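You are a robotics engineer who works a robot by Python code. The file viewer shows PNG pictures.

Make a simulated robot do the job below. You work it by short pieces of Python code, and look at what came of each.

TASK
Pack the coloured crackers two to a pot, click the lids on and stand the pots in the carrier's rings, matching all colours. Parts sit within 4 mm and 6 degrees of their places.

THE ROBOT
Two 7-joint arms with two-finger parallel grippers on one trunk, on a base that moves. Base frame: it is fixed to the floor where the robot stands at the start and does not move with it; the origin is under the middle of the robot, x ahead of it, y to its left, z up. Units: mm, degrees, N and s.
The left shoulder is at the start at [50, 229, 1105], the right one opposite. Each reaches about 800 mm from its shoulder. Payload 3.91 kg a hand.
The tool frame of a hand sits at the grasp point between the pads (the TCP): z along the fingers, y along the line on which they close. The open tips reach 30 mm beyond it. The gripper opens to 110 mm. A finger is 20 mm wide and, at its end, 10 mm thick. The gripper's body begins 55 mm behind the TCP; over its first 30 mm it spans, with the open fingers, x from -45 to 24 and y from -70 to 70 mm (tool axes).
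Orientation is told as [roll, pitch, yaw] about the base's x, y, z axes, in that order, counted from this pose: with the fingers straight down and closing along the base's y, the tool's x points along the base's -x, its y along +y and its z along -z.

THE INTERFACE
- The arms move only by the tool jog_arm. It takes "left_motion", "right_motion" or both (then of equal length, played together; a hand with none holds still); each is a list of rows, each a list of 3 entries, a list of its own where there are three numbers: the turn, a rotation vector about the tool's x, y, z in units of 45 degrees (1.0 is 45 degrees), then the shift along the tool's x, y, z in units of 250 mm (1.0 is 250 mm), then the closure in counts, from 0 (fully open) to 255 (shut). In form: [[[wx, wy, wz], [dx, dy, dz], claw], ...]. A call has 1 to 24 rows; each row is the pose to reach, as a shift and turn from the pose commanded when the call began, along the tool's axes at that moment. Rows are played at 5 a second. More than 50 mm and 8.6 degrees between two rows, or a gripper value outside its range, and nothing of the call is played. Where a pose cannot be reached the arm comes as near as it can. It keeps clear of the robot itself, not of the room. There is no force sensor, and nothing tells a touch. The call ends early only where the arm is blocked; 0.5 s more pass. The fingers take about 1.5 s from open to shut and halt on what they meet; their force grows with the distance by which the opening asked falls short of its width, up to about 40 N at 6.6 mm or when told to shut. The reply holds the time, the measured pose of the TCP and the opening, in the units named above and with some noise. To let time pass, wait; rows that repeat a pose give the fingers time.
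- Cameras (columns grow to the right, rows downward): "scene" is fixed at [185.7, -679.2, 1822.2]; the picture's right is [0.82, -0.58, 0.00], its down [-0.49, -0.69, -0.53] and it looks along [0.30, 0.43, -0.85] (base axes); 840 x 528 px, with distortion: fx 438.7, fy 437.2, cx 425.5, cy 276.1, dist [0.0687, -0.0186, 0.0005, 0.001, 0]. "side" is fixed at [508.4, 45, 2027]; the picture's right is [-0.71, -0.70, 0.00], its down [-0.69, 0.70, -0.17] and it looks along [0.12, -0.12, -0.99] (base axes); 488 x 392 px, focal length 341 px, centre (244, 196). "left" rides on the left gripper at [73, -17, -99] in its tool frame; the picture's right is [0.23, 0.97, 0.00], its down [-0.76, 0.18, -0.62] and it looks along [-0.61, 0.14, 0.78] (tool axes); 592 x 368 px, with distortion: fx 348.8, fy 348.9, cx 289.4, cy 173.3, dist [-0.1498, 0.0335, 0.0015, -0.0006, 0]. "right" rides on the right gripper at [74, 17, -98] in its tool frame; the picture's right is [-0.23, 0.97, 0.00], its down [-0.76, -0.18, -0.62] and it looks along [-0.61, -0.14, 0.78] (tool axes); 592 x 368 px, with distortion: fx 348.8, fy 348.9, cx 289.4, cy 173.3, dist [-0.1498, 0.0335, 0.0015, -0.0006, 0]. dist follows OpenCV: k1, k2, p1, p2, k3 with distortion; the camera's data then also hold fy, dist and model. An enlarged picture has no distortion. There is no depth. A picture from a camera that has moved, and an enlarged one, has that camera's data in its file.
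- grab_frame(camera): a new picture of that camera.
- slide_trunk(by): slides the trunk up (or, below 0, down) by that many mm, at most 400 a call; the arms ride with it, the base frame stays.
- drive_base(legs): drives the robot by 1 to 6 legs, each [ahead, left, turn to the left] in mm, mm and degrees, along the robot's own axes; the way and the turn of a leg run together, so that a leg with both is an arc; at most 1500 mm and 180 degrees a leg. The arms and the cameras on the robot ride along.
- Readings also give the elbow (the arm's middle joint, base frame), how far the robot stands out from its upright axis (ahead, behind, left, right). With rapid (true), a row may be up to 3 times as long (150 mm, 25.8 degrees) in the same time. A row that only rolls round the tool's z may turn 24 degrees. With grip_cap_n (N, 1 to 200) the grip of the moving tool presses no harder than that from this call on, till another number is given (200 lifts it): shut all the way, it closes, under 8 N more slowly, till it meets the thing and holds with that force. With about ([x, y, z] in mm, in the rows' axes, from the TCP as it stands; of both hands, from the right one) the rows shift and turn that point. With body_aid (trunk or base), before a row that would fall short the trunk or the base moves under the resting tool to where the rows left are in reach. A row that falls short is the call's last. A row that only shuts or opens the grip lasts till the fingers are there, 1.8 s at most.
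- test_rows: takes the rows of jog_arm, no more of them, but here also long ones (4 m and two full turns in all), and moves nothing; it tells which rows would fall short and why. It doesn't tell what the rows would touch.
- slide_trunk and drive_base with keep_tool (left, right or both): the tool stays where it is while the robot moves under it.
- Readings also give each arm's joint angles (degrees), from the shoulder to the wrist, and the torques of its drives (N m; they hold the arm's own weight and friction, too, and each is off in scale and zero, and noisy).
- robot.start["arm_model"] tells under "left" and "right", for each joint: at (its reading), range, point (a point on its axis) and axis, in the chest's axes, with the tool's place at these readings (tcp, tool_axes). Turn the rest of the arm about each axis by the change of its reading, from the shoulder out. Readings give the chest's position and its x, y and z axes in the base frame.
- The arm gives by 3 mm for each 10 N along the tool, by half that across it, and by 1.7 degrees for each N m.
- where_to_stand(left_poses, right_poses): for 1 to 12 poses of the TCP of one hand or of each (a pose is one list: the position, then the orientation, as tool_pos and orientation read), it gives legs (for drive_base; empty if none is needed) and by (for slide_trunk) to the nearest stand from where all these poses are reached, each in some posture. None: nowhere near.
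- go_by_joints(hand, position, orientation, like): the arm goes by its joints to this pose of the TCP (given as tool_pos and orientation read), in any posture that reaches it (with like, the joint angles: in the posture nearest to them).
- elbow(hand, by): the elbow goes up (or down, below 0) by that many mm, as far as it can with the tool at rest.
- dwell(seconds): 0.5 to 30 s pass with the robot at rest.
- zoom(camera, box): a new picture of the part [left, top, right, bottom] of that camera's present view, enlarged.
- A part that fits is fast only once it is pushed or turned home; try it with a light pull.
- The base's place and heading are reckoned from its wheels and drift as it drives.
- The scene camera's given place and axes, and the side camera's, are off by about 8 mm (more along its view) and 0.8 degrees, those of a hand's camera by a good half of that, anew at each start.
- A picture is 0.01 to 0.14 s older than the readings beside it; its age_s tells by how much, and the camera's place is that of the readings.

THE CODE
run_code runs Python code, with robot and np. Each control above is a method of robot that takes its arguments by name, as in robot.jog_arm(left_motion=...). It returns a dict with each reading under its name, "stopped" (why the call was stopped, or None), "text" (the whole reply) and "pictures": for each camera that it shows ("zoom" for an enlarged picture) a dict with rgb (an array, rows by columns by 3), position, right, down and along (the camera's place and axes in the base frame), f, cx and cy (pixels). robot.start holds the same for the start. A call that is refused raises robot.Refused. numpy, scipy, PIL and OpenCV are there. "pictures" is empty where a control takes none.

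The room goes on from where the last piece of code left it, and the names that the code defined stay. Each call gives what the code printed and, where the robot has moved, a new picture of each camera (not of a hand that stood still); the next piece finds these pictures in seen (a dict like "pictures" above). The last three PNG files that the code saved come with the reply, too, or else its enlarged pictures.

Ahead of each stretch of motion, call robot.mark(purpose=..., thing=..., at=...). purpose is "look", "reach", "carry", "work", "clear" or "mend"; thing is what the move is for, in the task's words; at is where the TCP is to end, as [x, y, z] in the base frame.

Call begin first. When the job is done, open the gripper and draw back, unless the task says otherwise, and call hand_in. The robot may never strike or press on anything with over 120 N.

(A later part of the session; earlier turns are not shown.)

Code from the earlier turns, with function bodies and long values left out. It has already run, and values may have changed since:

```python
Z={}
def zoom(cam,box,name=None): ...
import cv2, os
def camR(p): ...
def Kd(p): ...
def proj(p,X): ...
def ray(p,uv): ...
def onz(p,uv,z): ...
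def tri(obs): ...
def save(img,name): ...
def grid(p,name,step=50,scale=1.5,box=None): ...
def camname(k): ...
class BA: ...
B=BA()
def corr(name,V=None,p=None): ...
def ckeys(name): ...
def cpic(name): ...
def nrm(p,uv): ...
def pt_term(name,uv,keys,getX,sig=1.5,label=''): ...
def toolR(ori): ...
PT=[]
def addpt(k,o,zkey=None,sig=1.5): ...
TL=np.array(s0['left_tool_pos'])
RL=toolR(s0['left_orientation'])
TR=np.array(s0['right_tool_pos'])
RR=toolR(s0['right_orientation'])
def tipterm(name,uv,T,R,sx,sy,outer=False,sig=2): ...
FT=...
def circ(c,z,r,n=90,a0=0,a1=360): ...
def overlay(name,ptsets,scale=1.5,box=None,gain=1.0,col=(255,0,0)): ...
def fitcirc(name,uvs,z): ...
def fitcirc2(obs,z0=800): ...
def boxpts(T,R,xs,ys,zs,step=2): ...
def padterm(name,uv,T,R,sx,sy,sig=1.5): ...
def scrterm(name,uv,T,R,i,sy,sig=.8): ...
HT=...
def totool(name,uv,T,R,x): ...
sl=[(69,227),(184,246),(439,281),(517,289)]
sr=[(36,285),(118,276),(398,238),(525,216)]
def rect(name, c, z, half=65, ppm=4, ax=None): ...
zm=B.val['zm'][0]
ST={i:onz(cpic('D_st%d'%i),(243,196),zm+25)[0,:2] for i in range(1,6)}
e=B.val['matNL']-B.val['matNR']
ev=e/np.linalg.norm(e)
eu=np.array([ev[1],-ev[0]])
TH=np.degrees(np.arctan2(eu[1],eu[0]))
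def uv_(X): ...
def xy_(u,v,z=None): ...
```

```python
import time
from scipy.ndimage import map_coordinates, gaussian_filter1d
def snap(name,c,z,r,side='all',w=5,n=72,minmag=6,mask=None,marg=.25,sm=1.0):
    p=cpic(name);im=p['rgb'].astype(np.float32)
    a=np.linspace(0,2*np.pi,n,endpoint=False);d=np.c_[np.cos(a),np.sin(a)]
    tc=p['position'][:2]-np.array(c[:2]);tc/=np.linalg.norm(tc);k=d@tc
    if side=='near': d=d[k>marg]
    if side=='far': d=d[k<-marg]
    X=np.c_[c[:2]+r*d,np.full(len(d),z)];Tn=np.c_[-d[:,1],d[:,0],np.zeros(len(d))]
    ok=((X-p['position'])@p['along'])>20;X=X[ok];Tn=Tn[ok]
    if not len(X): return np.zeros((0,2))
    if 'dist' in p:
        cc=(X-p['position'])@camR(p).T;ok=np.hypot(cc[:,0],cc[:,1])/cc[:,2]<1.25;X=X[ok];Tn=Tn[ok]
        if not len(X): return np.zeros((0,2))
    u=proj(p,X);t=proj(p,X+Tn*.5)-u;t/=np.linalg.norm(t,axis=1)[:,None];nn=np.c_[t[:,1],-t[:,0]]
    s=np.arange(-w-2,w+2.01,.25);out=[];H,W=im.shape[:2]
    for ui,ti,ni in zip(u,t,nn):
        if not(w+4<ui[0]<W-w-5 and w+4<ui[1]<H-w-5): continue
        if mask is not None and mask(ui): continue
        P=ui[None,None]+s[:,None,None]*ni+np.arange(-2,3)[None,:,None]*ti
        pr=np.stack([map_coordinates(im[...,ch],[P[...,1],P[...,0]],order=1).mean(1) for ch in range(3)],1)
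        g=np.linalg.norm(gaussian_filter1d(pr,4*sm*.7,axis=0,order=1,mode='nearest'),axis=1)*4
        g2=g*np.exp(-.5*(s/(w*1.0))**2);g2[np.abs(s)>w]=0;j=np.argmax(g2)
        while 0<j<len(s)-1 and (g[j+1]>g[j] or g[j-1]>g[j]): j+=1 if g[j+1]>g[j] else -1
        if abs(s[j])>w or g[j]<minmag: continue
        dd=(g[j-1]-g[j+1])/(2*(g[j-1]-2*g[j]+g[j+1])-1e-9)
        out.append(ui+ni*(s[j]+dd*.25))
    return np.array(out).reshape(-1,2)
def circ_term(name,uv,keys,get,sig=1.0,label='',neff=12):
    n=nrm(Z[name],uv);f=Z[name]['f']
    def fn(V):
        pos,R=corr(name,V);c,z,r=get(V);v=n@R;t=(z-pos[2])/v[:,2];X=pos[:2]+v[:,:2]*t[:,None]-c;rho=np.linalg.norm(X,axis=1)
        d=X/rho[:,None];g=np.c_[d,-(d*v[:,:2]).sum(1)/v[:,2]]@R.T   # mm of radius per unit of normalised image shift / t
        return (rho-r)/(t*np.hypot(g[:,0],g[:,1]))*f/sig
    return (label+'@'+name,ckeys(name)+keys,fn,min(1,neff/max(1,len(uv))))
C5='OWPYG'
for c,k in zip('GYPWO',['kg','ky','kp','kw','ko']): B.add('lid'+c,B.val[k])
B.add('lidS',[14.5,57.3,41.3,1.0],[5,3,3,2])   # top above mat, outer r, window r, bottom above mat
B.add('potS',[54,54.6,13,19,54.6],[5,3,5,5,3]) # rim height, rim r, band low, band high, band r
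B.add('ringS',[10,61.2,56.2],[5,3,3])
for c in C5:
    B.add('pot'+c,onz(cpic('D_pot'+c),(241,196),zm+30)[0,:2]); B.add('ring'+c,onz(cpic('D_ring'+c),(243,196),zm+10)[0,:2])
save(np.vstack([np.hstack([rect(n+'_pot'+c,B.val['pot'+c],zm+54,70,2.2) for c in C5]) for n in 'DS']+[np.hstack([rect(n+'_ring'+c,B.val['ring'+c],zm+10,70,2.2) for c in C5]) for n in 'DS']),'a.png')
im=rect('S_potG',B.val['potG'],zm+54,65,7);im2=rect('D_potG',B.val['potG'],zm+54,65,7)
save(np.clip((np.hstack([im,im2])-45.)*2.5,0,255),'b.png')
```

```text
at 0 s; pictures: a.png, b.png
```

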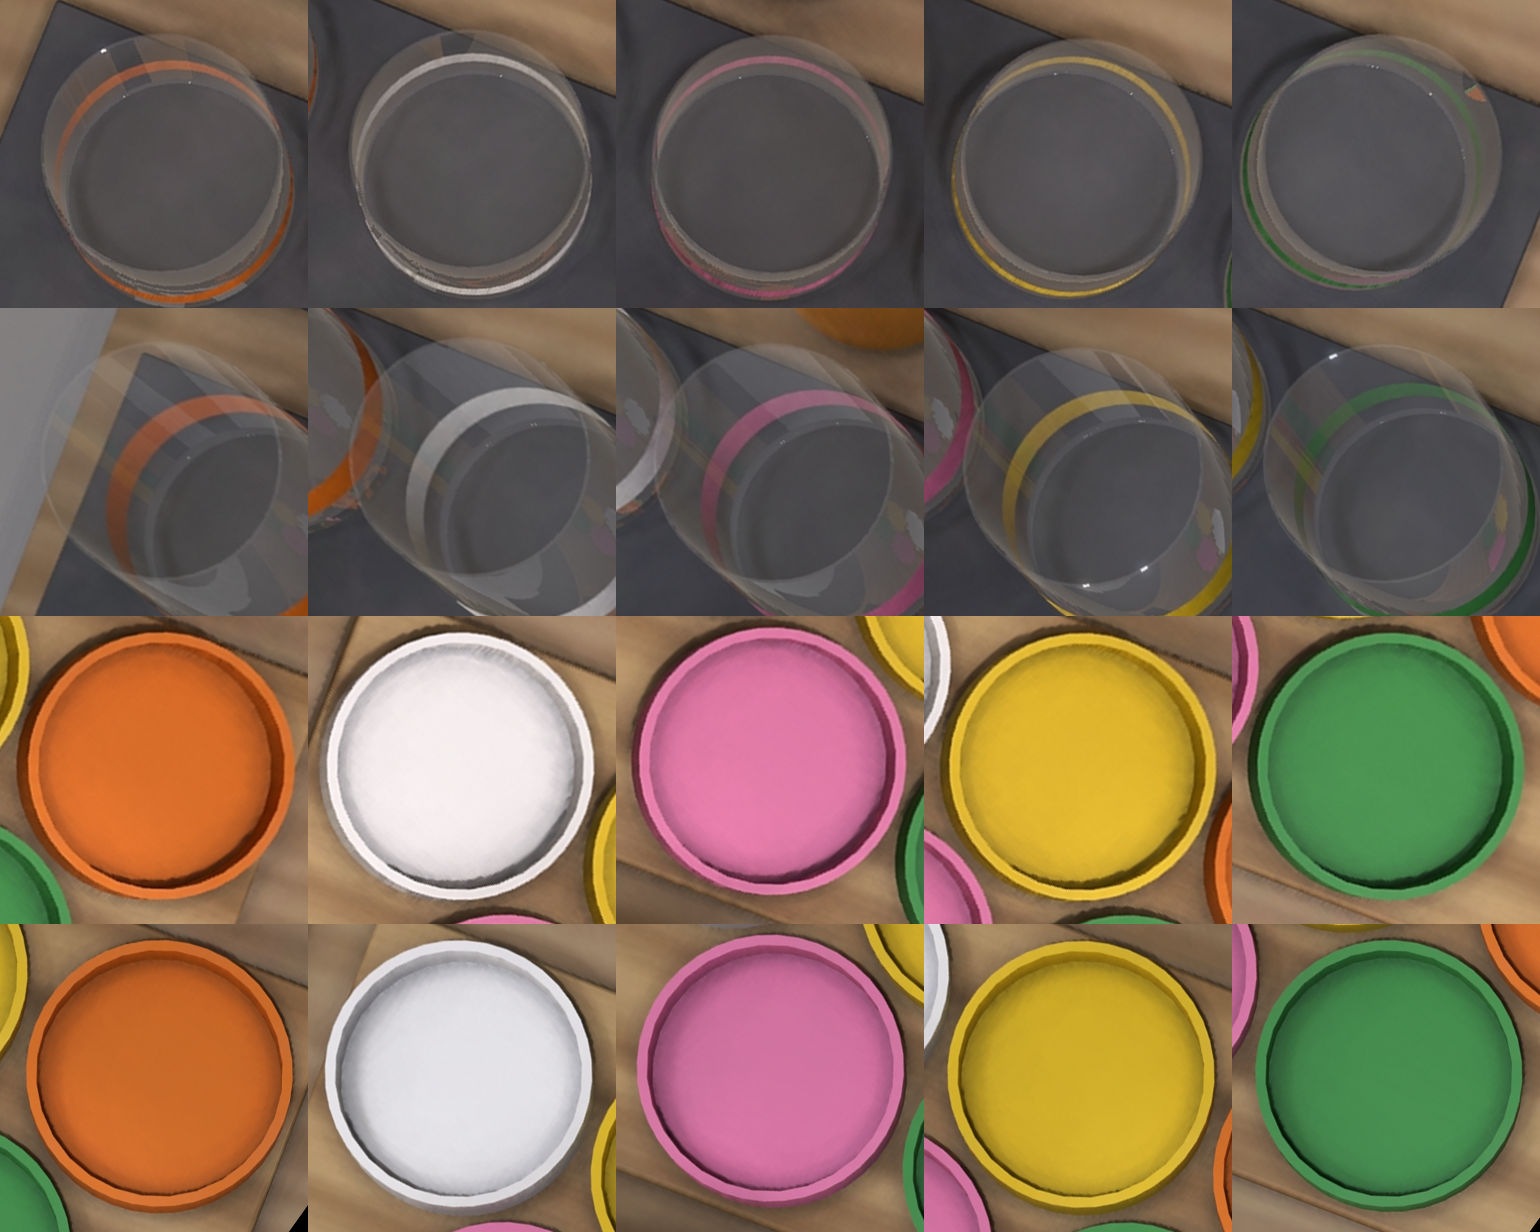

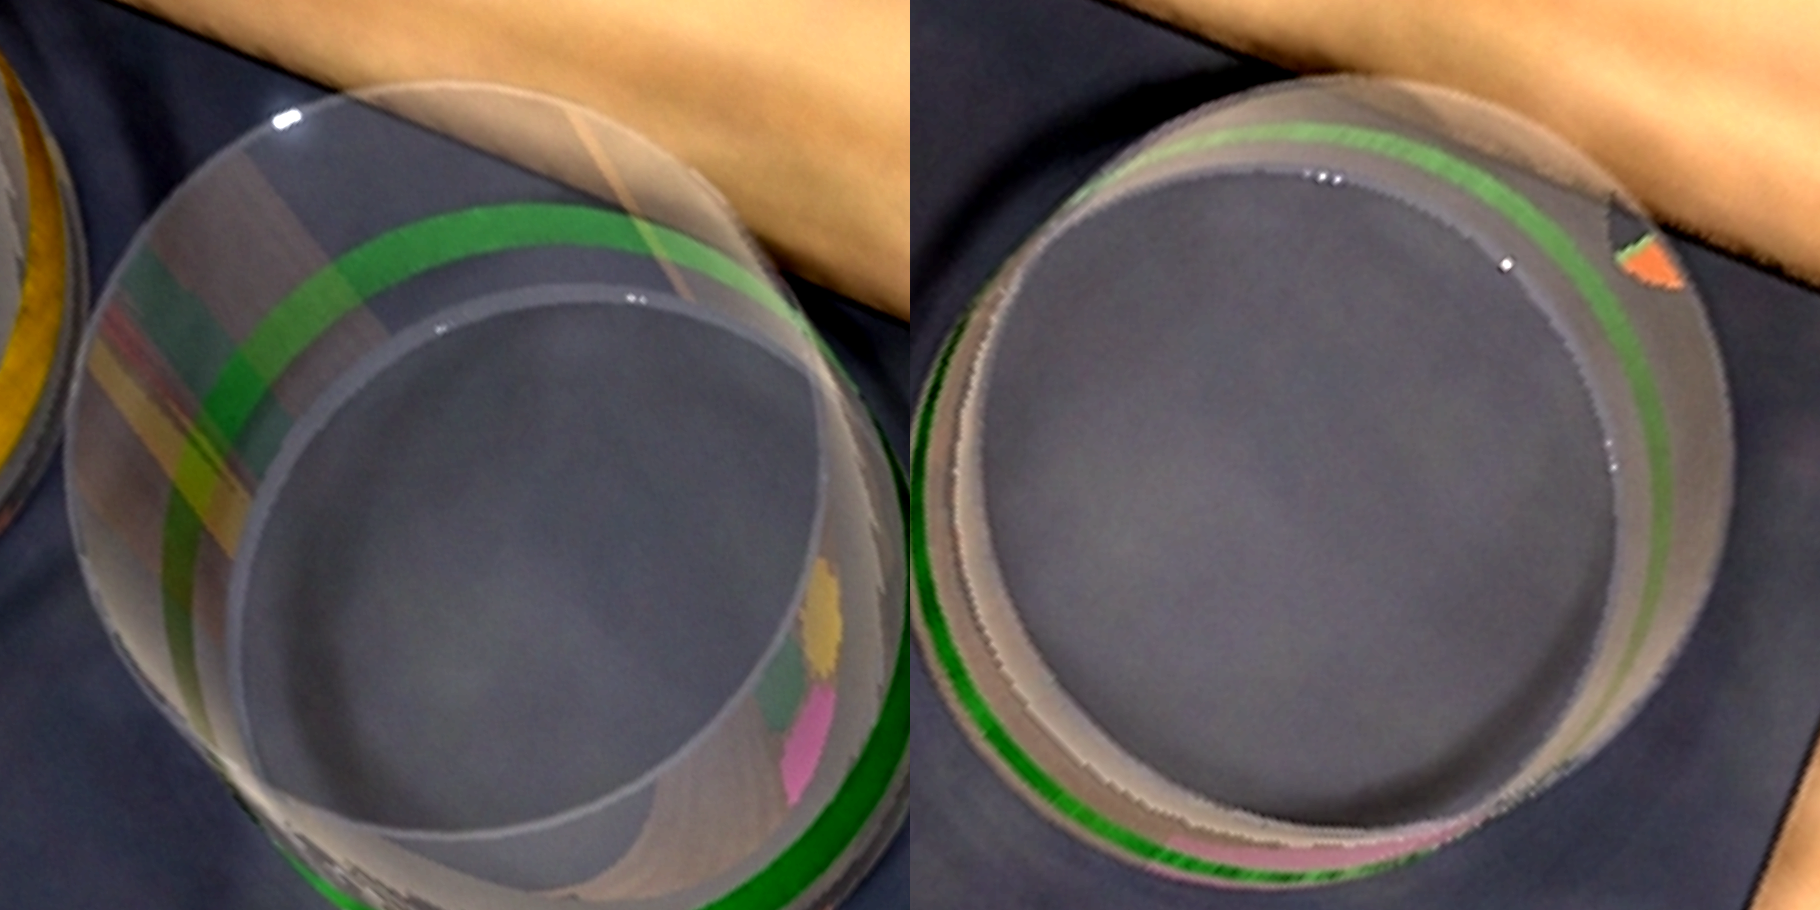

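```python
# rough centres read from the rectified tiles
off={'O':(-1,-4),'W':(0,-4),'P':(0,-2),'Y':(-1,-3),'G':(-2,-0.5)}
for c in C5: B.val['pot'+c]+=np.array(off[c])
def lid_terms(name,key,zkey='zm',w=5,which='tbw',mask=None,sig=1.0):
    T=[];ks=[key,'lidS',zkey]
    specs={'t':(lambda V:(V[key],V[zkey][0]+V['lidS'][0],V['lidS'][1]),'far'),
           'b':(lambda V:(V[key],V[zkey][0]+V['lidS'][3],V['lidS'][1]),'near'),
           'w':(lambda V:(V[key],V[zkey][0]+V['lidS'][0],V['lidS'][2]),'all')}
    for s in which:
        g,side=specs[s];uv=snap(name,*g(B.val),side=side,w=w,mask=mask,minmag=5)
        if len(uv)>3: T.append(circ_term(name,uv,ks,g,sig,key+s))
    return T
def pot_terms(name,key,zkey='zm',w=5,which='rlhLH',mask=None,sig=1.0):
    T=[];ks=[key,'potS',zkey]
    specs={'r':(lambda V:(V[key],V[zkey][0]+V['potS'][0],V['potS'][1]),'far',1.5),
           'n':(lambda V:(V[key],V[zkey][0]+V['potS'][0],V['potS'][1]-1.4),'near',1.5),
           'l':(lambda V:(V[key],V[zkey][0]+V['potS'][2],V['potS'][4]),'near',3),
           'h':(lambda V:(V[key],V[zkey][0]+V['potS'][3],V['potS'][4]),'near',3),
           'L':(lambda V:(V[key],V[zkey][0]+V['potS'][2],V['potS'][4]),'far',3),
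           'H':(lambda V:(V[key],V[zkey][0]+V['potS'][3],V['potS'][4]),'far',3)}
    for s in which:
        g,side,mm=specs[s];uv=snap(name,*g(B.val),side=side,w=w,mask=mask,minmag=mm,marg=.35)
        if len(uv)>3: T.append(circ_term(name,uv,ks,g,sig,key+s))
    return T
def ring_terms(name,key,w=5,mask=None,sig=1.0):
    T=[];ks=[key,'ringS','zc']
    for s,g,side in (('o',lambda V:(V[key],V['zc'][0]+V['ringS'][0],V['ringS'][1]),'all'),('i',lambda V:(V[key],V['zc'][0]+V['ringS'][0],V['ringS'][2]),'all')):
        uv=snap(name,*g(B.val),side=side,w=w,mask=mask,minmag=4)
        if len(uv)>3: T.append(circ_term(name,uv,ks,g,sig,key+s))
    return T
B.val['potS'][:]=[54,54.4,14,23,54.5]
for c,o in zip(C5,[(-2,-3),(-2,0.5),(1,0),(-2,-1),(-2,-1)]): B.val['ring'+c]+=o
B.val['ringS'][:]=[10+zm-B.val['zc'][0],60.7,55.8]
def show_all():
    V=B.val;zm=V['zm'][0];rows=[]
    for n in 'SD':
        row=[]
        for c in 'OG':
            P=V['potS'];im=overlay(n+'_pot'+c,[circ(V['pot'+c],zm+P[0],P[1],40),circ(V['pot'+c],zm+P[2],P[4],40),circ(V['pot'+c],zm+P[3],P[4],40)],1.5,box=[280,110,580,420] if n=='S' else [90,40,390,350],gain=1.5);row.append(im)
        L=V['lidS'];row.append(overlay(n+'_lidP',[circ(V['lidP'],zm+L[0],L[1],40),circ(V['lidP'],zm+L[0],L[2],40),circ(V['lidP'],zm+L[3],L[1],40)],1.5,box=[280,110,580,420] if n=='S' else [90,40,390,350],col=(0,255,0)))
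        G=V['ringS'];row.append(overlay(n+'_ringP',[circ(V['ringP'],V['zc'][0]+G[0],G[1],40),circ(V['ringP'],V['zc'][0]+G[0],G[2],40)],1.5,box=[270,110,570,420] if n=='S' else [90,40,390,350],col=(0,255,0)))
        rows.append(np.hstack(row))
    save(np.vstack(rows),'a.png')
for w in (6,4,3):
    ET=[]
    for c in C5:
        for n in 'SD':
            ET+=lid_terms(n+'_lid'+c,'lid'+c,w=w,which='tbw' if n=='S' else 'tw')+ring_terms(n+'_ring'+c,'ring'+c,w=min(w,4))+pot_terms(n+'_pot'+c,'pot'+c,w=w,which='rlhLH' if n=='S' else 'rlH')
    B.solve(PT+FT+HT+ET,iters=8)
for k in ['lidS','potS','ringS','zm','zc','zk']+[a+c for a in ('lid','pot','ring') for c in C5]: print(k,B.val[k],B.sd[k], uv_(B.val[k]) if len(B.val[k])==2 else '')
print([(t[0],round(float(np.std(t[2](B.val))),1)) for t in ET if np.sqrt(np.mean(t[2](B.val)**2))>1.0])
show_all()
```

```text
iters 5 cost 805.2
iters 4 cost 576.5
iters 4 cost 475.0
lidS [14.94 58.04 42.7   1.  ] [1.04 0.3  0.22 1.05] 
potS [53.64 54.48 12.6  22.63 55.02] [1.06 0.3  1.02 1.02 0.28] 
ringS [ 9.04 59.67 56.86] [0.88 0.31 0.29] 
zm [786.43] [2.78] 
zc [784.95] [2.79] 
zk [821.61] [2.34] 
lidO [ 608.14 -211.89] [1.71 1.16] [[643.17  32.73]]
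lidW [660.73 -82.73] [1.7  0.93] [[643.24 172.19]]
lidP [713.27  46.42] [1.83 1.15] [[643.27 311.62]]
lidY [765.78 175.57] [2.08 1.64] [[643.28 451.03]]
lidG [818.33 304.71] [2.41 2.23] [[643.33 590.46]]
potO [949.41 251.39] [2.95 2.26] [[784.85 590.42]]
potW [896.88 122.28] [2.66 1.72] [[784.8  451.04]]
potP [844.31  -6.79] [2.43 1.32] [[784.7  311.67]]
potY [ 791.83 -135.94] [2.3  1.21] [[784.72 172.27]]
potG [ 739.35 -265.1 ] [2.28 1.45] [[784.75  32.85]]
ringO [ 581.16 -688.77] [2.91 3.29] [[ 797.76 -419.2 ]]
ringW [ 673.7  -448.18] [2.46 2.16] [[ 792.89 -161.47]]
ringP [ 545.92 -466.87] [2.19 2.22] [[ 681.55 -226.91]]
ringY [ 627.57 -567.55] [2.65 2.7 ] [[ 795.1  -289.43]]
ringG [ 499.45 -587.85] [2.48 2.81] [[ 684.06 -356.48]]
[('ringOo@S_ringO', 1.4), ('ringOi@S_ringO', 1.3), ('ringOo@D_ringO', 1.5), ('ringOi@D_ringO', 1.7), ('ringWo@S_ringW', 1.6), ('ringWi@S_ringW', 1.6), ('ringWo@D_ringW', 1.6), ('ringWi@D_ringW', 1.6), ('ringPo@S_ringP', 1.6), ('ringPi@S_ringP', 1.4), ('potPr@S_potP', 1.0), ('ringPo@D_ringP', 1.6), ('ringPi@D_ringP', 1.6), ('ringYo@S_ringY', 1.6), ('ringYi@S_ringY', 1.4), ('ringYo@D_ringY', 1.4), ('ringYi@D_ringY', 1.6), ('ringGo@S_ringG', 1.4), ('ringGi@S_ringG', 1.4), ('ringGo@D_ringG', 1.5), ('ringGi@D_ringG', 1.6)]
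at 0 s; pictures: a.png
```

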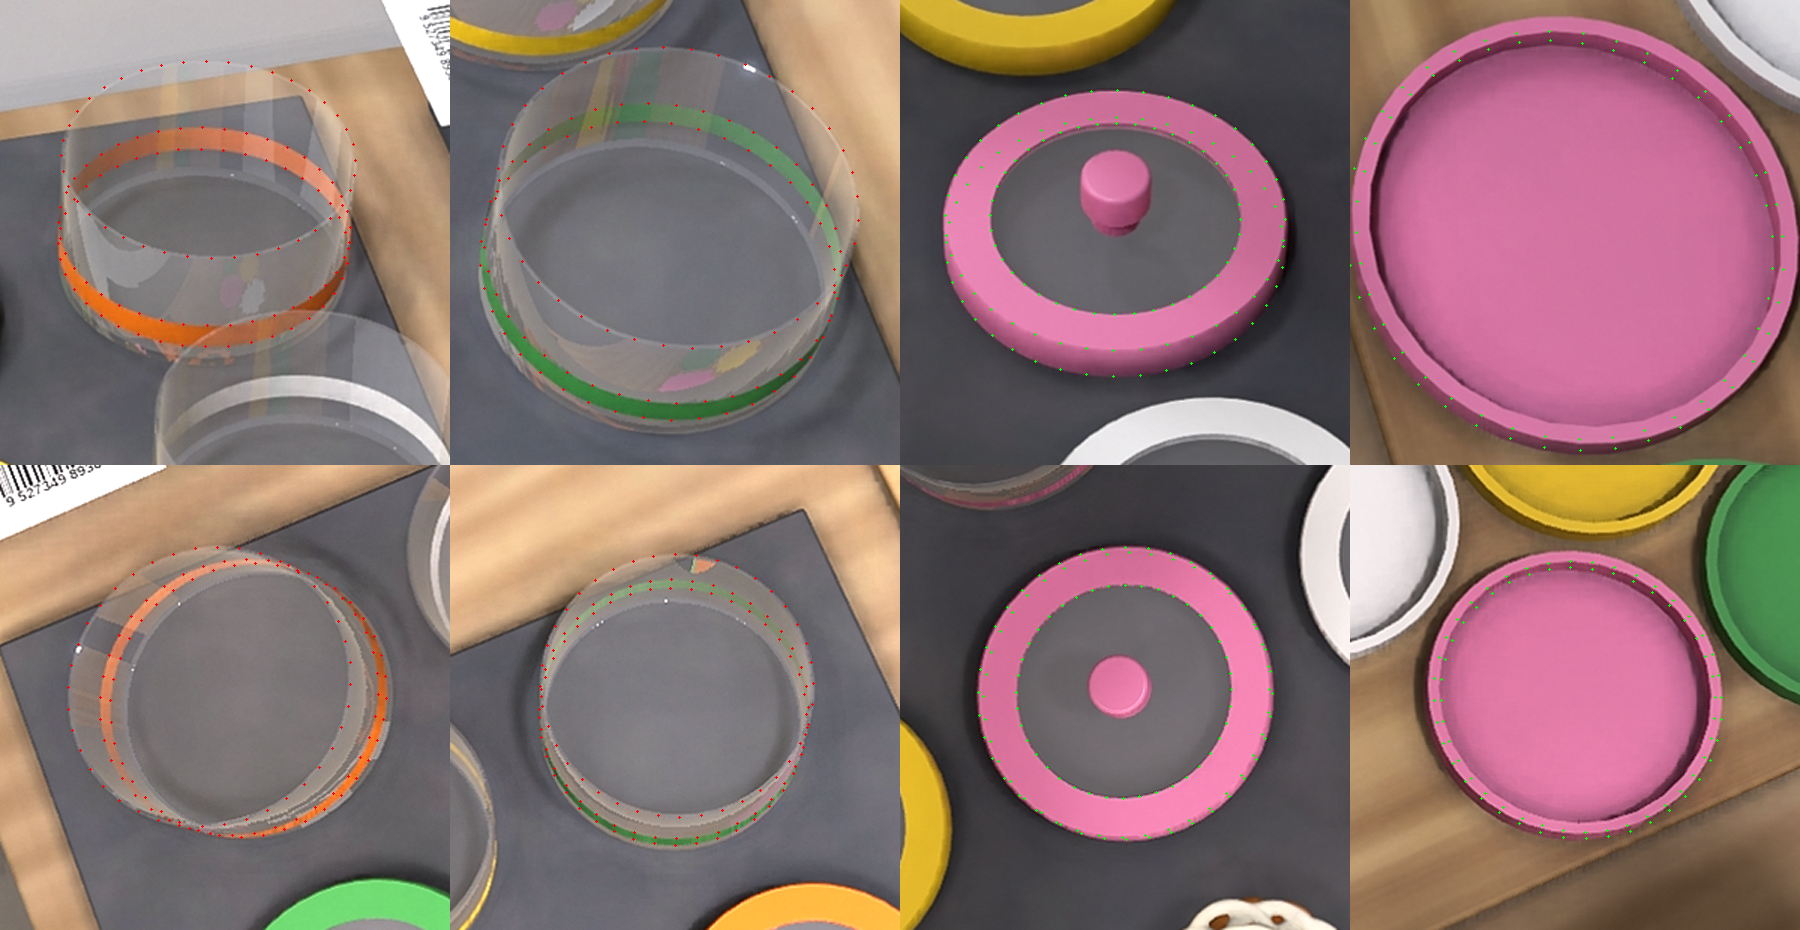

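```python
tile={'O':(161,765),'W':(460,766),'P':(772,761),'Y':(1082,766),'G':(1390,766)}
for i,c in enumerate(C5):
    c0=onz(cpic('D_ring'+c),(243,196),zm+10)[0,:2]
    B.val['ring'+c][:]=c0+np.array([-(tile[c][1]-770)/2.2,-(tile[c][0]-154-308*i)/2.2])
B.val['ringS'][:]=[10+zm-B.val['zc'][0],60.7,55.8]
ET0=[t for t in ET if not t[0].startswith('ring')]
for w in (4,3,2):
    ER=[]
    for c in C5:
        for n in 'SD': ER+=ring_terms(n+'_ring'+c,'ring'+c,w=w)
    B.solve(PT+FT+HT+ET0+ER,iters=8)
ET=ET0+ER
for k in ['lidS','potS','ringS','zm','zc','zk']+[a+c for a in ('lid','pot','ring') for c in C5]: print(k,B.val[k],B.sd[k], uv_(B.val[k]) if len(B.val[k])==2 else '')
print([(t[0],round(float(np.std(t[2](B.val))),1)) for t in ET if np.sqrt(np.mean(t[2](B.val)**2))>1.0])
show_all()
```

```text
iters 3 cost 134.1
iters 3 cost 134.1
iters 3 cost 134.1
lidS [14.88 58.03 42.69  0.94] [1.04 0.3  0.22 1.04] 
potS [53.54 54.48 12.52 22.55 55.02] [1.05 0.3  1.02 1.02 0.28] 
ringS [12.44 60.69 56.  ] [0.88 0.31 0.29] 
zm [786.51] [2.78] 
zc [785.39] [2.78] 
zk [821.65] [2.34] 
lidO [ 608.12 -211.85] [1.71 1.16] [[643.13  32.76]]
lidW [660.69 -82.69] [1.7  0.93] [[643.19 172.21]]
lidP [713.22  46.46] [1.83 1.15] [[643.21 311.63]]
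lidY [765.72 175.6 ] [2.07 1.64] [[643.21 451.03]]
lidG [818.25 304.72] [2.4  2.23] [[643.25 590.43]]
potO [949.33 251.42] [2.94 2.26] [[784.76 590.42]]
potW [896.81 122.33] [2.65 1.72] [[784.72 451.05]]
potP [844.25  -6.74] [2.43 1.32] [[784.64 311.7 ]]
potY [ 791.78 -135.89] [2.3  1.21] [[784.67 172.29]]
potG [ 739.32 -265.05] [2.27 1.45] [[784.71  32.88]]
ringO [ 584.22 -688.41] [2.91 3.28] [[ 800.45 -417.71]]
ringW [ 677.08 -446.84] [2.46 2.15] [[ 795.51 -158.96]]
ringP [ 548.88 -466.84] [2.19 2.22] [[ 684.28 -225.76]]
ringY [ 630.63 -567.64] [2.65 2.7 ] [[ 797.97 -288.35]]
ringG [ 502.42 -587.68] [2.48 2.81] [[ 686.75 -355.21]]
[('potPr@S_potP', 1.0)]
at 0 s; pictures: a.png
```

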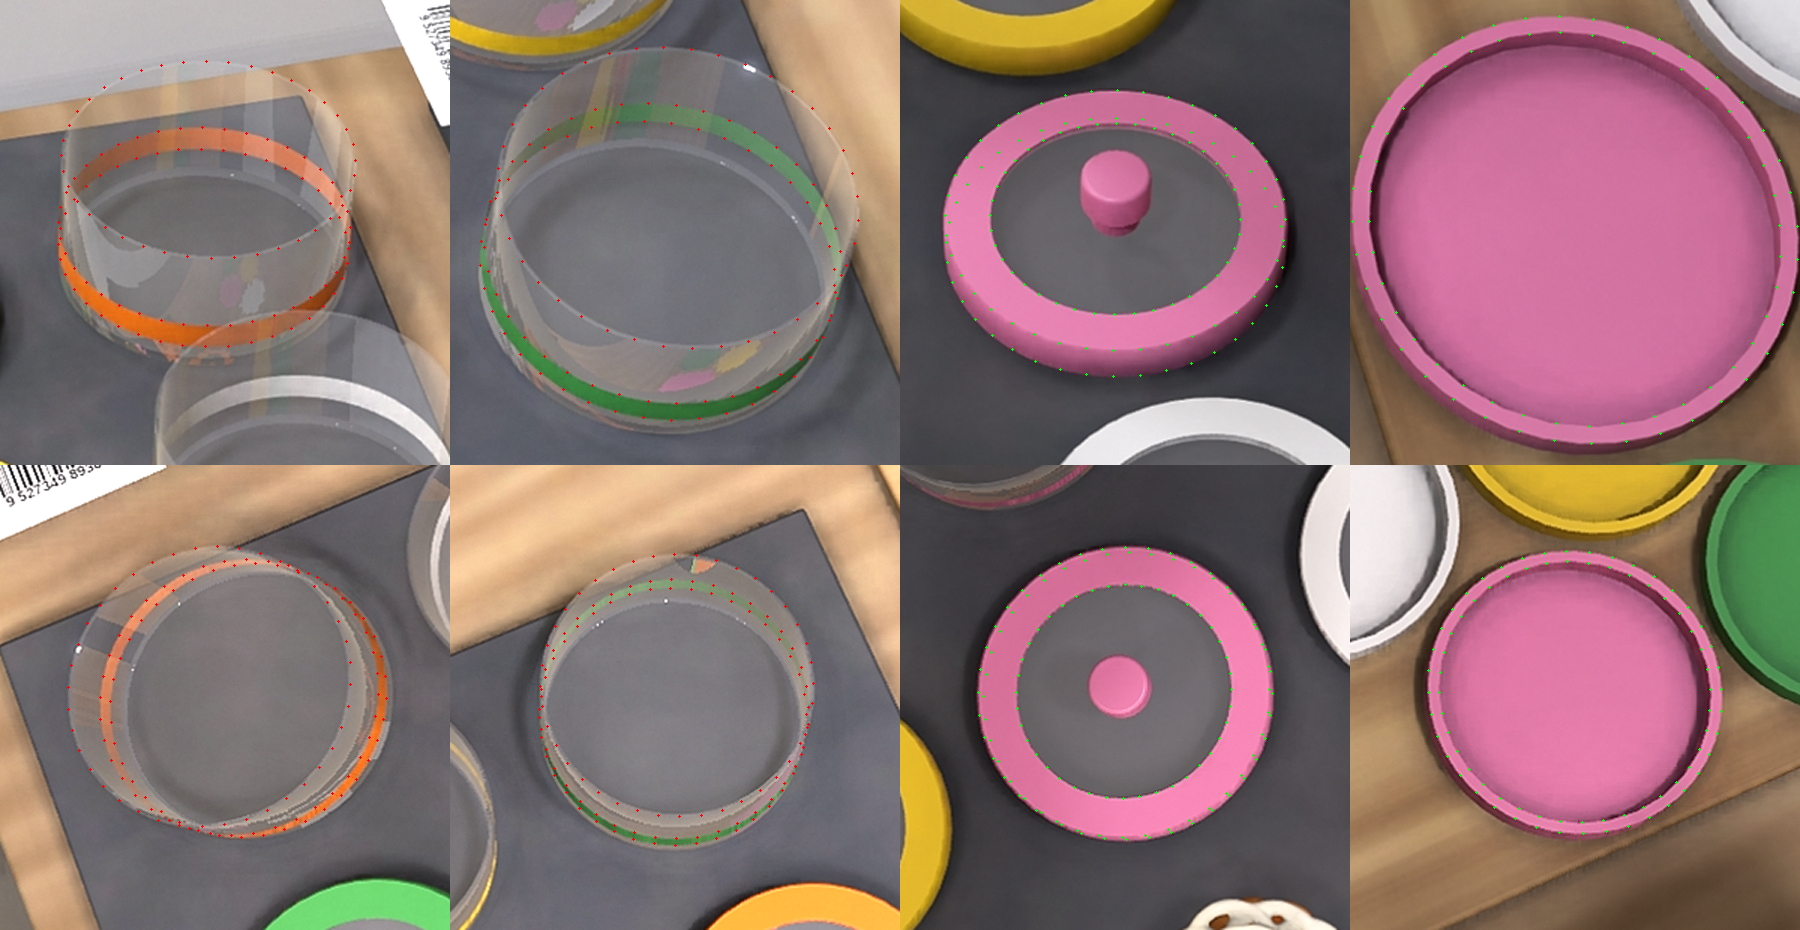

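```python
zoom('left',[285,90,390,175],'l_st2');zoom('left',[175,15,290,115],'l_st3');zoom('right',[285,88,380,168],'r_st5')
zm=B.val['zm'][0]
def cmask(im,c):
    h=cv2.cvtColor(im,cv2.COLOR_RGB2HSV).astype(int);H,S,V=h[...,0],h[...,1],h[...,2]
    if c=='O': m=(H>=5)&(H<=18)&(S>150)&(V>90)
    if c=='Y': m=(H>=20)&(H<=31)&(S>150)&(V>90)
    if c=='G': m=(H>=38)&(H<=75)&(S>80)&(V>70)
    if c=='P': m=(H>=155)&(H<=175)&(S>70)&(V>100)
    if c=='W': m=(S<55)&(V>150)
    return m.astype(np.uint8)
def outline(name,c,c0,z,half=62,ppm=4):
    im=rect(name,c0,z,half,ppm);m=cmask(im,c)
    m=cv2.morphologyEx(m,cv2.MORPH_OPEN,np.ones((3,3),np.uint8))
    cs,_=cv2.findContours(m,cv2.RETR_EXTERNAL,cv2.CHAIN_APPROX_NONE);cn=max(cs,key=cv2.contourArea)[:,0]
    P=np.c_[c0[0]-((cn[:,1]+.5)/ppm-half),c0[1]-((cn[:,0]+.5)/ppm-half)]
    M=cv2.moments(P.astype(np.float32));return P,np.array([M['m10'],M['m01']])/M['m00'],abs(M['m00'])
topc=dict(zip(range(1,6),'PGWYO'));botc=dict(zip(range(1,6),'WYOPG'))
OUT={}
for i in range(1,6):
    P,c,A=outline('D_st%d'%i,topc[i],ST[i],zm+24);OUT[i]=(P,c)
    ws=[]
    for a in range(-90,90,10):
        d=np.array([-np.sin(np.radians(a+TH)),np.cos(np.radians(a+TH))]);n=np.array([d[1],-d[0]]);Q=P-c;k=np.abs(Q@n)<10
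        ws.append(np.ptp(Q[k]@d)+.25)
    print(i,c,uv_(c),'eq r',round(np.sqrt(A/np.pi),1),np.round(ws).astype(int))
# plane sweep
def sweep(names,c0,zs,half=52,ppm=3):
    best=None;sc=[]
    for z in zs:
        ims=[cv2.cvtColor(rect(n,c0,z,half,ppm),cv2.COLOR_RGB2GRAY).astype(np.float32) for n in names]
        g=lambda a:cv2.GaussianBlur(a,(0,0),7)
        ims=[a-g(a) for a in ims];s=0
        for a in range(len(ims)):
            for b in range(a): s=s+g(ims[a]*ims[b])/np.sqrt(g(ims[a]**2)*g(ims[b]**2)+1)
        sc.append(s)
    sc=np.array(sc);return zs[sc.argmax(0)],sc.max(0)
tiles=[];t2=[]
for i,ex in ((2,'l_st2'),(3,'l_st3'),(5,'r_st5')):
    hz,q=sweep(['D_st%d'%i,'S_st%d'%i,ex],OUT[i][1],np.arange(zm,zm+46,.5))
    n=hz.shape[0];g=(np.arange(n)+.5)/3-52;rr=np.hypot(g[:,None],g[None])
    print(i,[(r,round(float(np.median(hz[(rr>=r)&(rr<r+4)])-zm),1),round(float(np.percentile(hz[(rr>=r)&(rr<r+4)],85)-zm),1)) for r in range(0,48,4)])
    tiles.append(cv2.applyColorMap(((hz-zm)*5.5).astype(np.uint8),cv2.COLORMAP_JET)[...,::-1]);t2.append(rect(ex,OUT[i][1],zm+24,52,3))
save(np.vstack([np.hstack(tiles),np.hstack(t2)]),'a.png');save(Z['l_st2']['rgb'],'b.png');save(cv2.resize(Z['S_st1']['rgb'][130:400,260:600],None,fx=3,fy=3,interpolation=cv2.INTER_CUBIC),'c.png')
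```

```text
1 [690.26 355.27] [[505.65 589.07]] eq r 43.5 [87 86 85 85 85 87 89 90 92 95 95 94 91 90 89 88 86 87]
2 [639.6  226.08] [[507.37 450.31]] eq r 43.6 [94 92 91 90 88 87 88 87 86 85 85 85 87 89 90 91 95 95]
3 [587.72  98.92] [[507.2  312.97]] eq r 43.4 [86 84 86 89 90 91 94 95 94 91 90 89 88 86 88 87 86 86]
4 [533.74 -29.33] [[505.49 173.83]] eq r 43.4 [89 87 86 87 87 86 86 86 85 87 89 90 91 94 94 93 90 89]
5 [ 479.44 -159.75] [[504.3   32.57]] eq r 43.7 [90 91 94 95 94 91 90 90 88 87 88 88 87 86 86 85 87 89]
2 [(0, 30.0, 31.0), (4, 30.5, 31.5), (8, 31.0, 32.0), (12, 32.0, 33.0), (16, 33.0, 34.5), (20, 34.0, 35.5), (24, 34.5, 36.0), (28, 34.0, 36.5), (32, 30.5, 36.5), (36, 27.5, 30.0), (40, 27.0, 28.5), (44, 26.5, 28.5)]
3 [(0, 30.5, 31.5), (4, 30.0, 32.0), (8, 29.5, 31.5), (12, 30.5, 33.0), (16, 32.0, 34.5), (20, 33.5, 35.0), (24, 33.5, 35.5), (28, 33.5, 35.0), (32, 29.5, 34.0), (36, 27.5, 29.0), (40, 27.0, 28.0), (44, 26.5, 28.0)]
5 [(0, 30.5, 31.0), (4, 30.0, 31.5), (8, 30.5, 32.0), (12, 31.0, 33.0), (16, 33.0, 34.0), (20, 34.0, 35.0), (24, 34.5, 35.5), (28, 34.0, 35.5), (32, 31.5, 34.5), (36, 27.5, 30.0), (40, 26.5, 28.5), (44, 25.0, 28.0)]
at 0 s; pictures: a.png, b.png, c.png
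```

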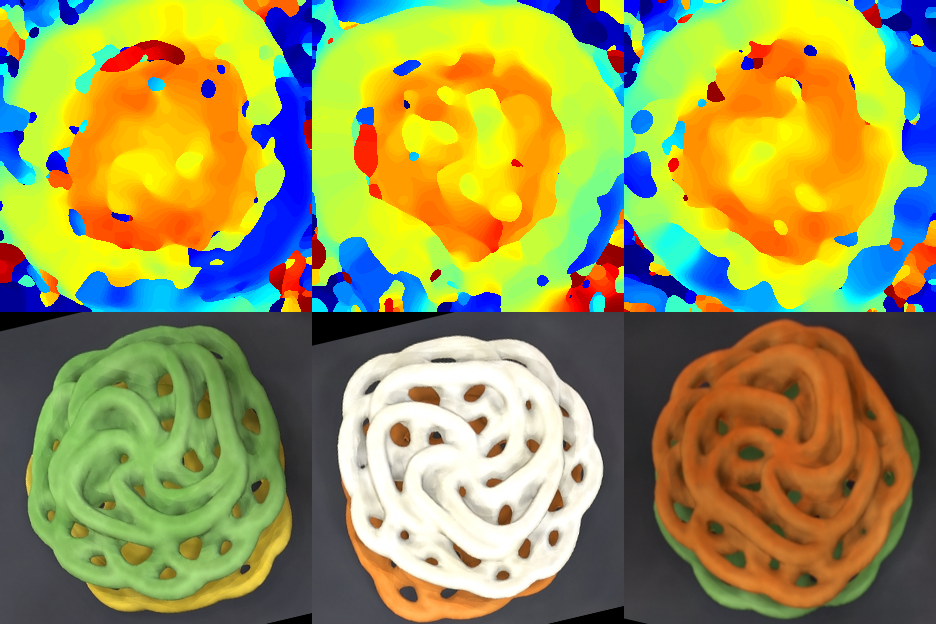

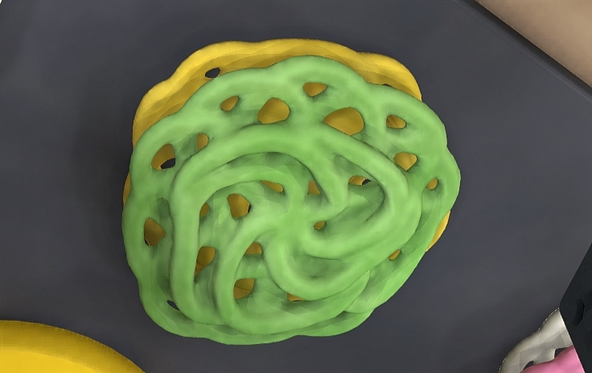

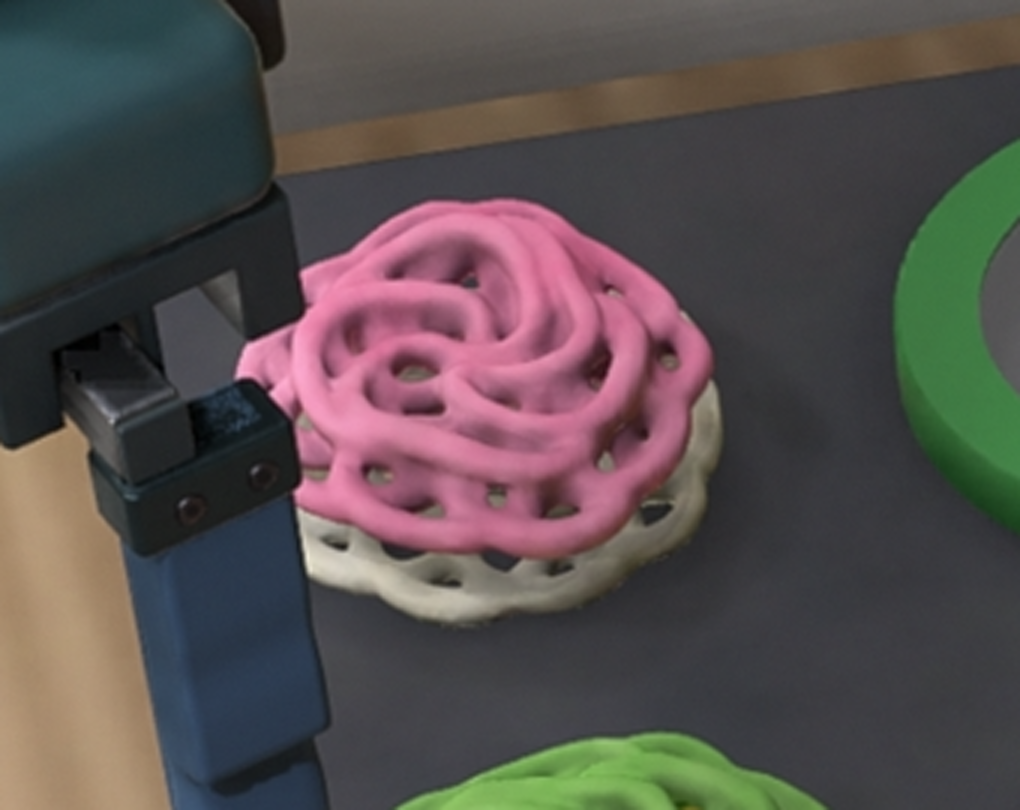

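```python
def line2(obsA,obsB):
    Ns=[]
    for nm,uvs in (obsA,obsB):
        p=cpic(nm);v=ray(p,uvs);n=np.linalg.svd(v)[2][-1];Ns.append((n,n@p['position']))
    out=[]
    for vv in (-400,100,600):
        A=np.array([Ns[0][0],Ns[1][0],np.r_[ev,0]]);out.append(uv_(np.linalg.solve(A,[Ns[0][1],Ns[1][1],vv]))[0])
    return np.array(out)
zoom('scene',[440,0,840,528],'s_shelf');zoom('side',[0,0,488,230],'d_shelf')
grid(Z['s_shelf'],'a.png',1*50,1.5);grid(Z['d_shelf'],'b.png',50,2.5)
# drawers: left corners of the three fronts, and table leg foot, seen by right camera
p=cpic('r_under2')
for uv in [(205,45),(221,68),(250,107),(228,113)]:
    v=ray(p,uv)[0];o=p['position'];print(uv,[uv_(o+v*(u-o[:2]@eu)/(v[:2]@eu))[0].round() for u in (400,430,460,490)])
print('floor',uv_(onz(p,[(205,45),(410,95),(432,85),(470,0)],0)))
print('cabinet corner',[uv_(onz(cpic('d_left'),[(181,289),(0,374),(60,360)],z)) for z in (850,900)])
print('chest',[onz(cpic('d_body'),[(212,277),(275,322),(196,350)],z) for z in (1000,1100,1200,1300)])
```

```text
(205, 45) [array([400.,  94., 318.]), array([430., 132.,  99.]), array([ 460.,  170., -120.]), array([ 490.,  208., -339.])]
(221, 68) [array([400.,  93., 494.]), array([430., 131., 318.]), array([460., 169., 143.]), array([490., 206., -33.])]
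(250, 107) [array([400.,  95., 682.]), array([430., 133., 553.]), array([460., 171., 424.]), array([490., 209., 295.])]
(228, 113) [array([400.,  64., 721.]), array([430.,  94., 601.]), array([460., 124., 482.]), array([490., 154., 363.])]
floor [[443.52 149.02   0.  ]
 [469.5  672.73   0.  ]
 [440.01 712.83   0.  ]
 [267.73 696.96   0.  ]]
cabinet corner [array([[ 406.47,  739.41,  850.  ],
       [ 398.89, 1103.06,  850.  ],
       [ 377.32,  992.07,  850.  ]]), array([[ 408.53,  717.86,  900.  ],
       [ 401.27, 1065.99,  900.  ],
       [ 380.62,  959.74,  900.  ]])]
chest [array([[ 157.98,    2.64, 1000.  ],
       [  48.56,  -15.3 , 1000.  ],
       [ 106.79,   95.97, 1000.  ]]), array([[ 192.38,    6.87, 1100.  ],
       [  93.66,   -9.31, 1100.  ],
       [ 146.19,   91.07, 1100.  ]]), array([[ 226.77,   11.1 , 1200.  ],
       [ 138.77,   -3.33, 1200.  ],
       [ 185.6 ,   86.16, 1200.  ]]), array([[ 261.17,   15.32, 1300.  ],
       [ 183.87,    2.65, 1300.  ],
       [ 225.  ,   81.25, 1300.  ]])]
at 0 s; pictures: a.png, b.png
```

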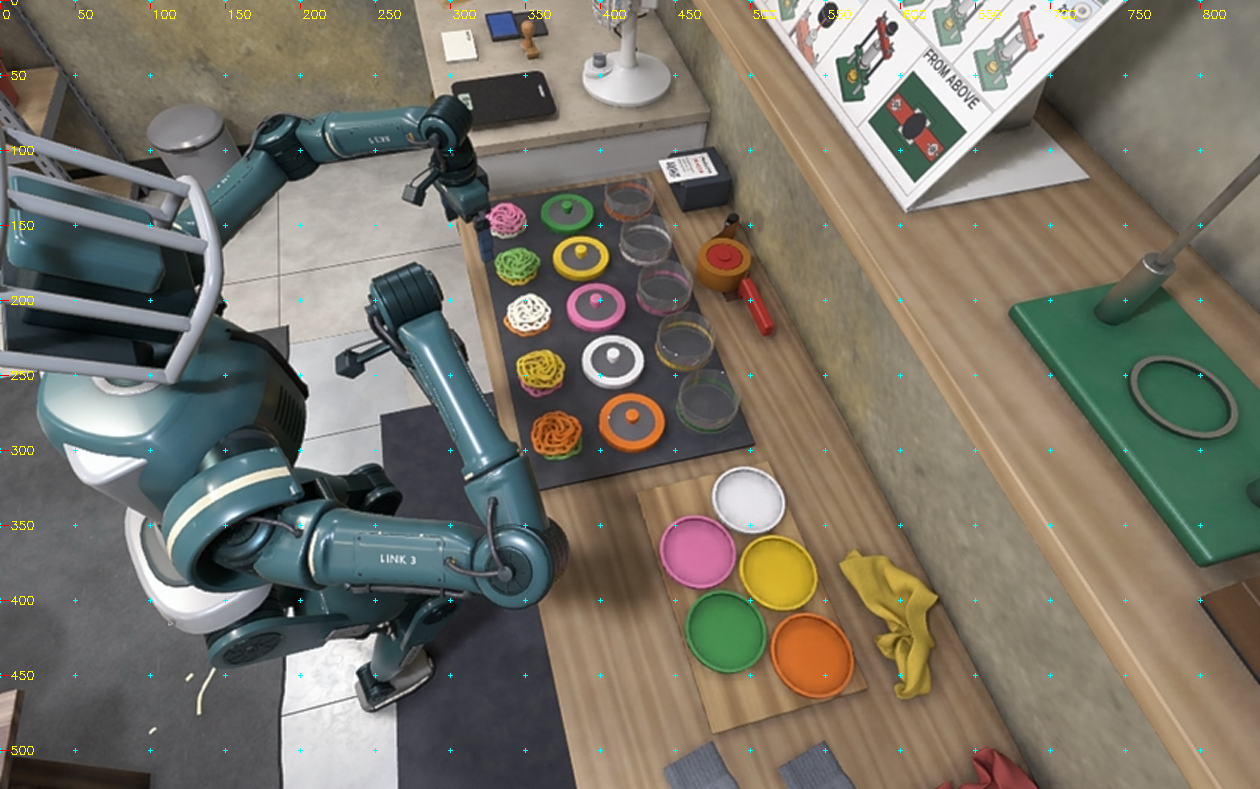

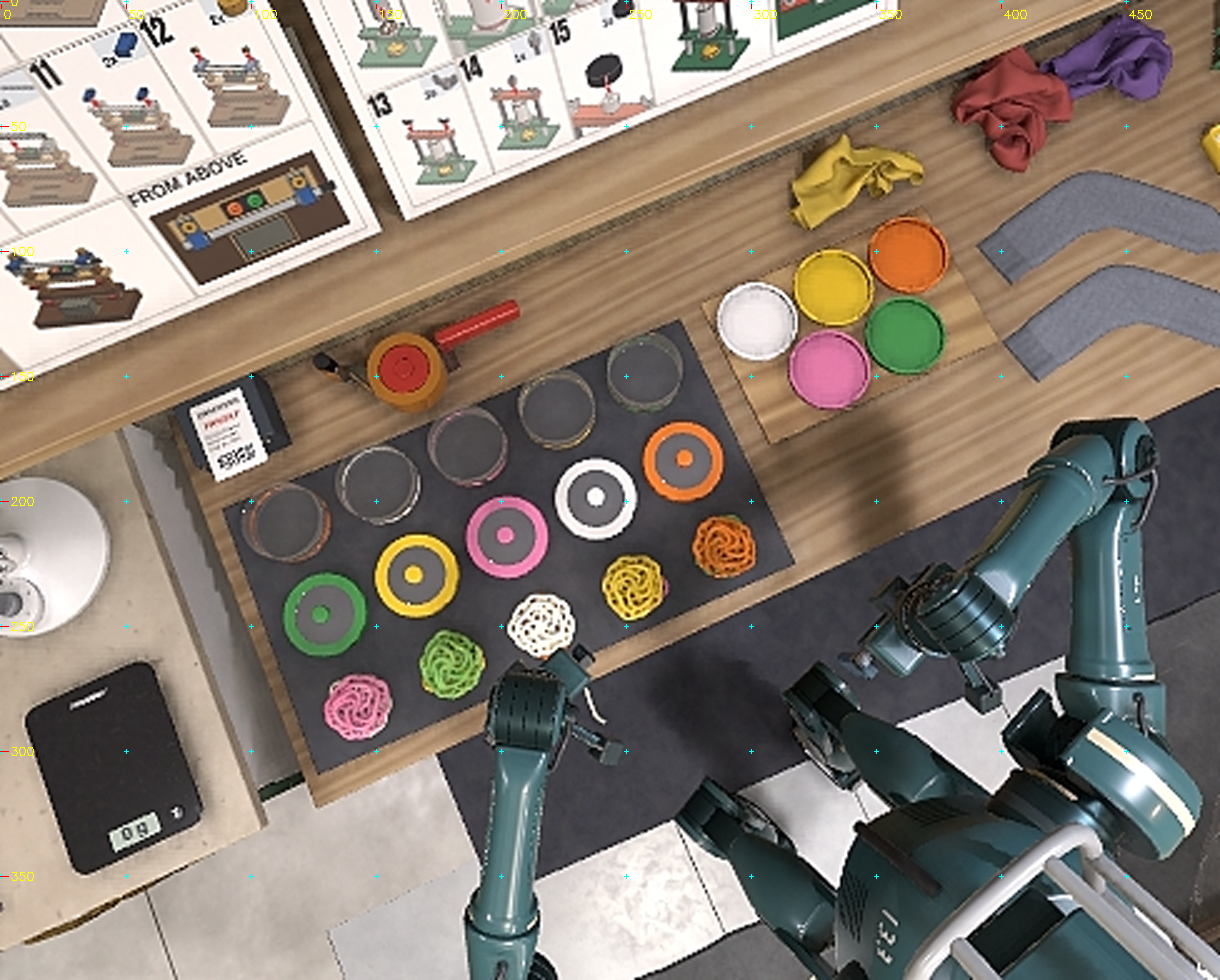

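```python
print(line2(('s_shelf',[(463,27),(792,525)]),('d_shelf',[(0,193),(400,20)])))
print(line2(('s_shelf',[(472,0),(815,525)]),('d_shelf',[(0,187),(400,12)])))
AM=robot.start['arm_model']
def fk(h,q):
    m=AM[h];R=np.eye(3);t=np.zeros(3);pts=[];axs=[]
    for i in range(7):
        p=np.array(m['point'][i]);a=np.array(m['axis'][i]);a=a/np.linalg.norm(a)
        pts.append(R@p+t);axs.append(R@a)
        Q=cv2.Rodrigues(a*np.radians(q[i]-m['at'][i]))[0]
        t=R@(p-Q@p)+t;R=R@Q
    return R@np.array(m['tcp'])+t,R@np.array(m['tool_axes']).T,np.array(pts),np.array(axs)
def ik(h,pos,Rt,q0,it=80,marg=2):
    q=np.array(q0,float);rg=np.array(AM[h]['range']);lo=rg[:,0]+marg;hi=rg[:,1]-marg
    for _ in range(it):
        p,R,pts,axs=fk(h,q);e=np.r_[pos-p,cv2.Rodrigues(Rt@R.T)[0].ravel()*200]
        if np.linalg.norm(e)<.1: break
        J=np.vstack([np.cross(axs,p-pts).T,axs.T*200]);w=np.ones(7)
        for _ in range(3):
            dq=np.degrees(w*(J.T@np.linalg.solve((J*w)@J.T+25*np.eye(6),e)))
            bad=((q<=lo+1e-6)&(dq<0))|((q>=hi-1e-6)&(dq>0))
            if not bad.any(): break
            w[bad]=0
        dq*=min(1,12/max(1e-9,np.abs(dq).max()));q=np.clip(q+dq,lo,hi)
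    return q,np.linalg.norm(e),pts[3]
def Rw(yaw,lean=0,roll=0): return toolR([roll,-lean,yaw])   # lean>0: fingers point forward
print(Rw(0,20)[:,2])
def chk(h,ub,vb,u,v,z,yaw,lean=0,cz=1104.7):
    q0=[80,15,-75,50,-90,100,-150]
    q,e,el=ik(h,np.array([u-ub,v-vb,z-cz]),Rw(yaw,lean),q0)
    print(h,(u,v,z),'yaw',yaw,'lean',lean,'err',round(e,1),q.round(),'elbow',el.round())
ub,vb=190,312
for v,yaw in ((590,25),(451,0),(312,-10)): chk('left',ub,vb,785,v,875,yaw);chk('left',ub,vb,785,v,940,yaw)
for v,yaw in ((590,0),(312,-20),(33,-40)): chk('left',ub,vb,506,v,825,yaw)
for l in (0,15,25): chk('left',ub,vb,643,33,835,-40,l)
```

```text
[[ 781.62 -400.   1359.19]
 [ 788.18  100.   1318.32]
 [ 794.74  600.   1277.45]]
[[ 783.58 -400.   1391.12]
 [ 756.98  100.   1413.6 ]
 [ 730.38  600.   1436.07]]
[ 0.34  0.   -0.94]
left (785, 590, 875) yaw 25 lean 0 err 0.0 [  80.   34.  -78.   60. -101.   91. -130.] elbow [314. 386. -43.]
left (785, 590, 940) yaw 25 lean 0 err 0.0 [  86.   34.  -76.   60.  -99.   98. -130.] elbow [317. 386. -14.]
left (785, 451, 875) yaw 0 lean 0 err 0.0 [  81.   19.  -80.   58. -101.   91. -142.] elbow [347. 309. -43.]
left (785, 451, 940) yaw 0 lean 0 err 0.0 [  87.   19.  -78.   58.  -98.   98. -141.] elbow [350. 309. -12.]
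left (785, 312, 875) yaw -10 lean 0 err 0.0 [  83.   -5.  -82.   36. -101.   90. -149.] elbow [355. 181. -34.]
left (785, 312, 940) yaw -10 lean 0 err 0.1 [  89.   -5.  -80.   37.  -99.   96. -149.] elbow [357. 182.  -1.]
left (506, 590, 825) yaw 0 lean 0 err 0.0 [  61.   74.  -79.  132. -107.   83. -122.] elbow [144. 521. -48.]
left (506, 312, 825) yaw -20 lean 0 err 0.1 [  69.   17.  -88.  115. -110.   94. -103.] elbow [ 333.  300. -105.]
left (506, 33, 825) yaw -40 lean 0 err 118.5 [  66.  -21.  -83.   63. -117.   94. -120.] elbow [320.  99. -82.]
left (643, 33, 835) yaw -40 lean 0 err 107.1 [  80.  -21.  -92.   45. -101.   76. -140.] elbow [323.  99. -73.]
left (643, 33, 835) yaw -40 lean 15 err 95.2 [  78.  -21.  -93.   49. -110.   71. -135.] elbow [320.  99. -84.]
left (643, 33, 835) yaw -40 lean 25 err 66.1 [  68.  -21.  -82.   54. -132.   72. -136.] elbow [323.  99. -71.]
at 0 s; pictures: none, as the robot has not moved
```

```python
def feas(h,x,y,z,lean=0,cz=1104.7,yaw=None):
    s=1 if h=='left' else -1
    if yaw is None: yaw=np.degrees(np.arctan2(y-s*229,x-50))*.8+s*8
    best=1e9
    for q0 in ([80,15,-75,50,-90,100,-140],[85,40,-70,100,-80,105,-110]):
        q,e,el=ik(h,np.array([x,y,z-cz]),Rw(yaw,lean),q0,it=50)
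        best=min(best,e)
        if e<.5: break
    return best<.5
for lean in (0,20):
  for x in (300,330,440,470,500,560,580,600,620):
    ys=[y for y in range(-300,800,20) if feas('left',x,y,830,lean) and feas('left',x,y,920,lean)]
    print(lean,x,(min(ys),max(ys),len(ys)-(max(ys)-min(ys))//20-1) if ys else None)
```

```text
0 300 (-200, 760, 0)
0 330 (-200, 740, 0)
0 440 (-160, 680, 0)
0 470 (-160, 640, 0)
0 500 (-140, 620, 0)
0 560 (-80, 540, 0)
0 580 (-60, 520, 0)
0 600 (-20, 480, 0)
0 620 (40, 420, 0)
20 300 (-220, 780, -16)
20 330 (-220, 780, -10)
20 440 (-220, 760, 0)
20 470 (-200, 740, 0)
20 500 (-200, 700, 0)
20 560 (-160, 640, 0)
20 580 (-140, 620, 0)
20 600 (-120, 600, 0)
20 620 (-100, 560, 0)
at 0 s; pictures: none, as the robot has not moved
```

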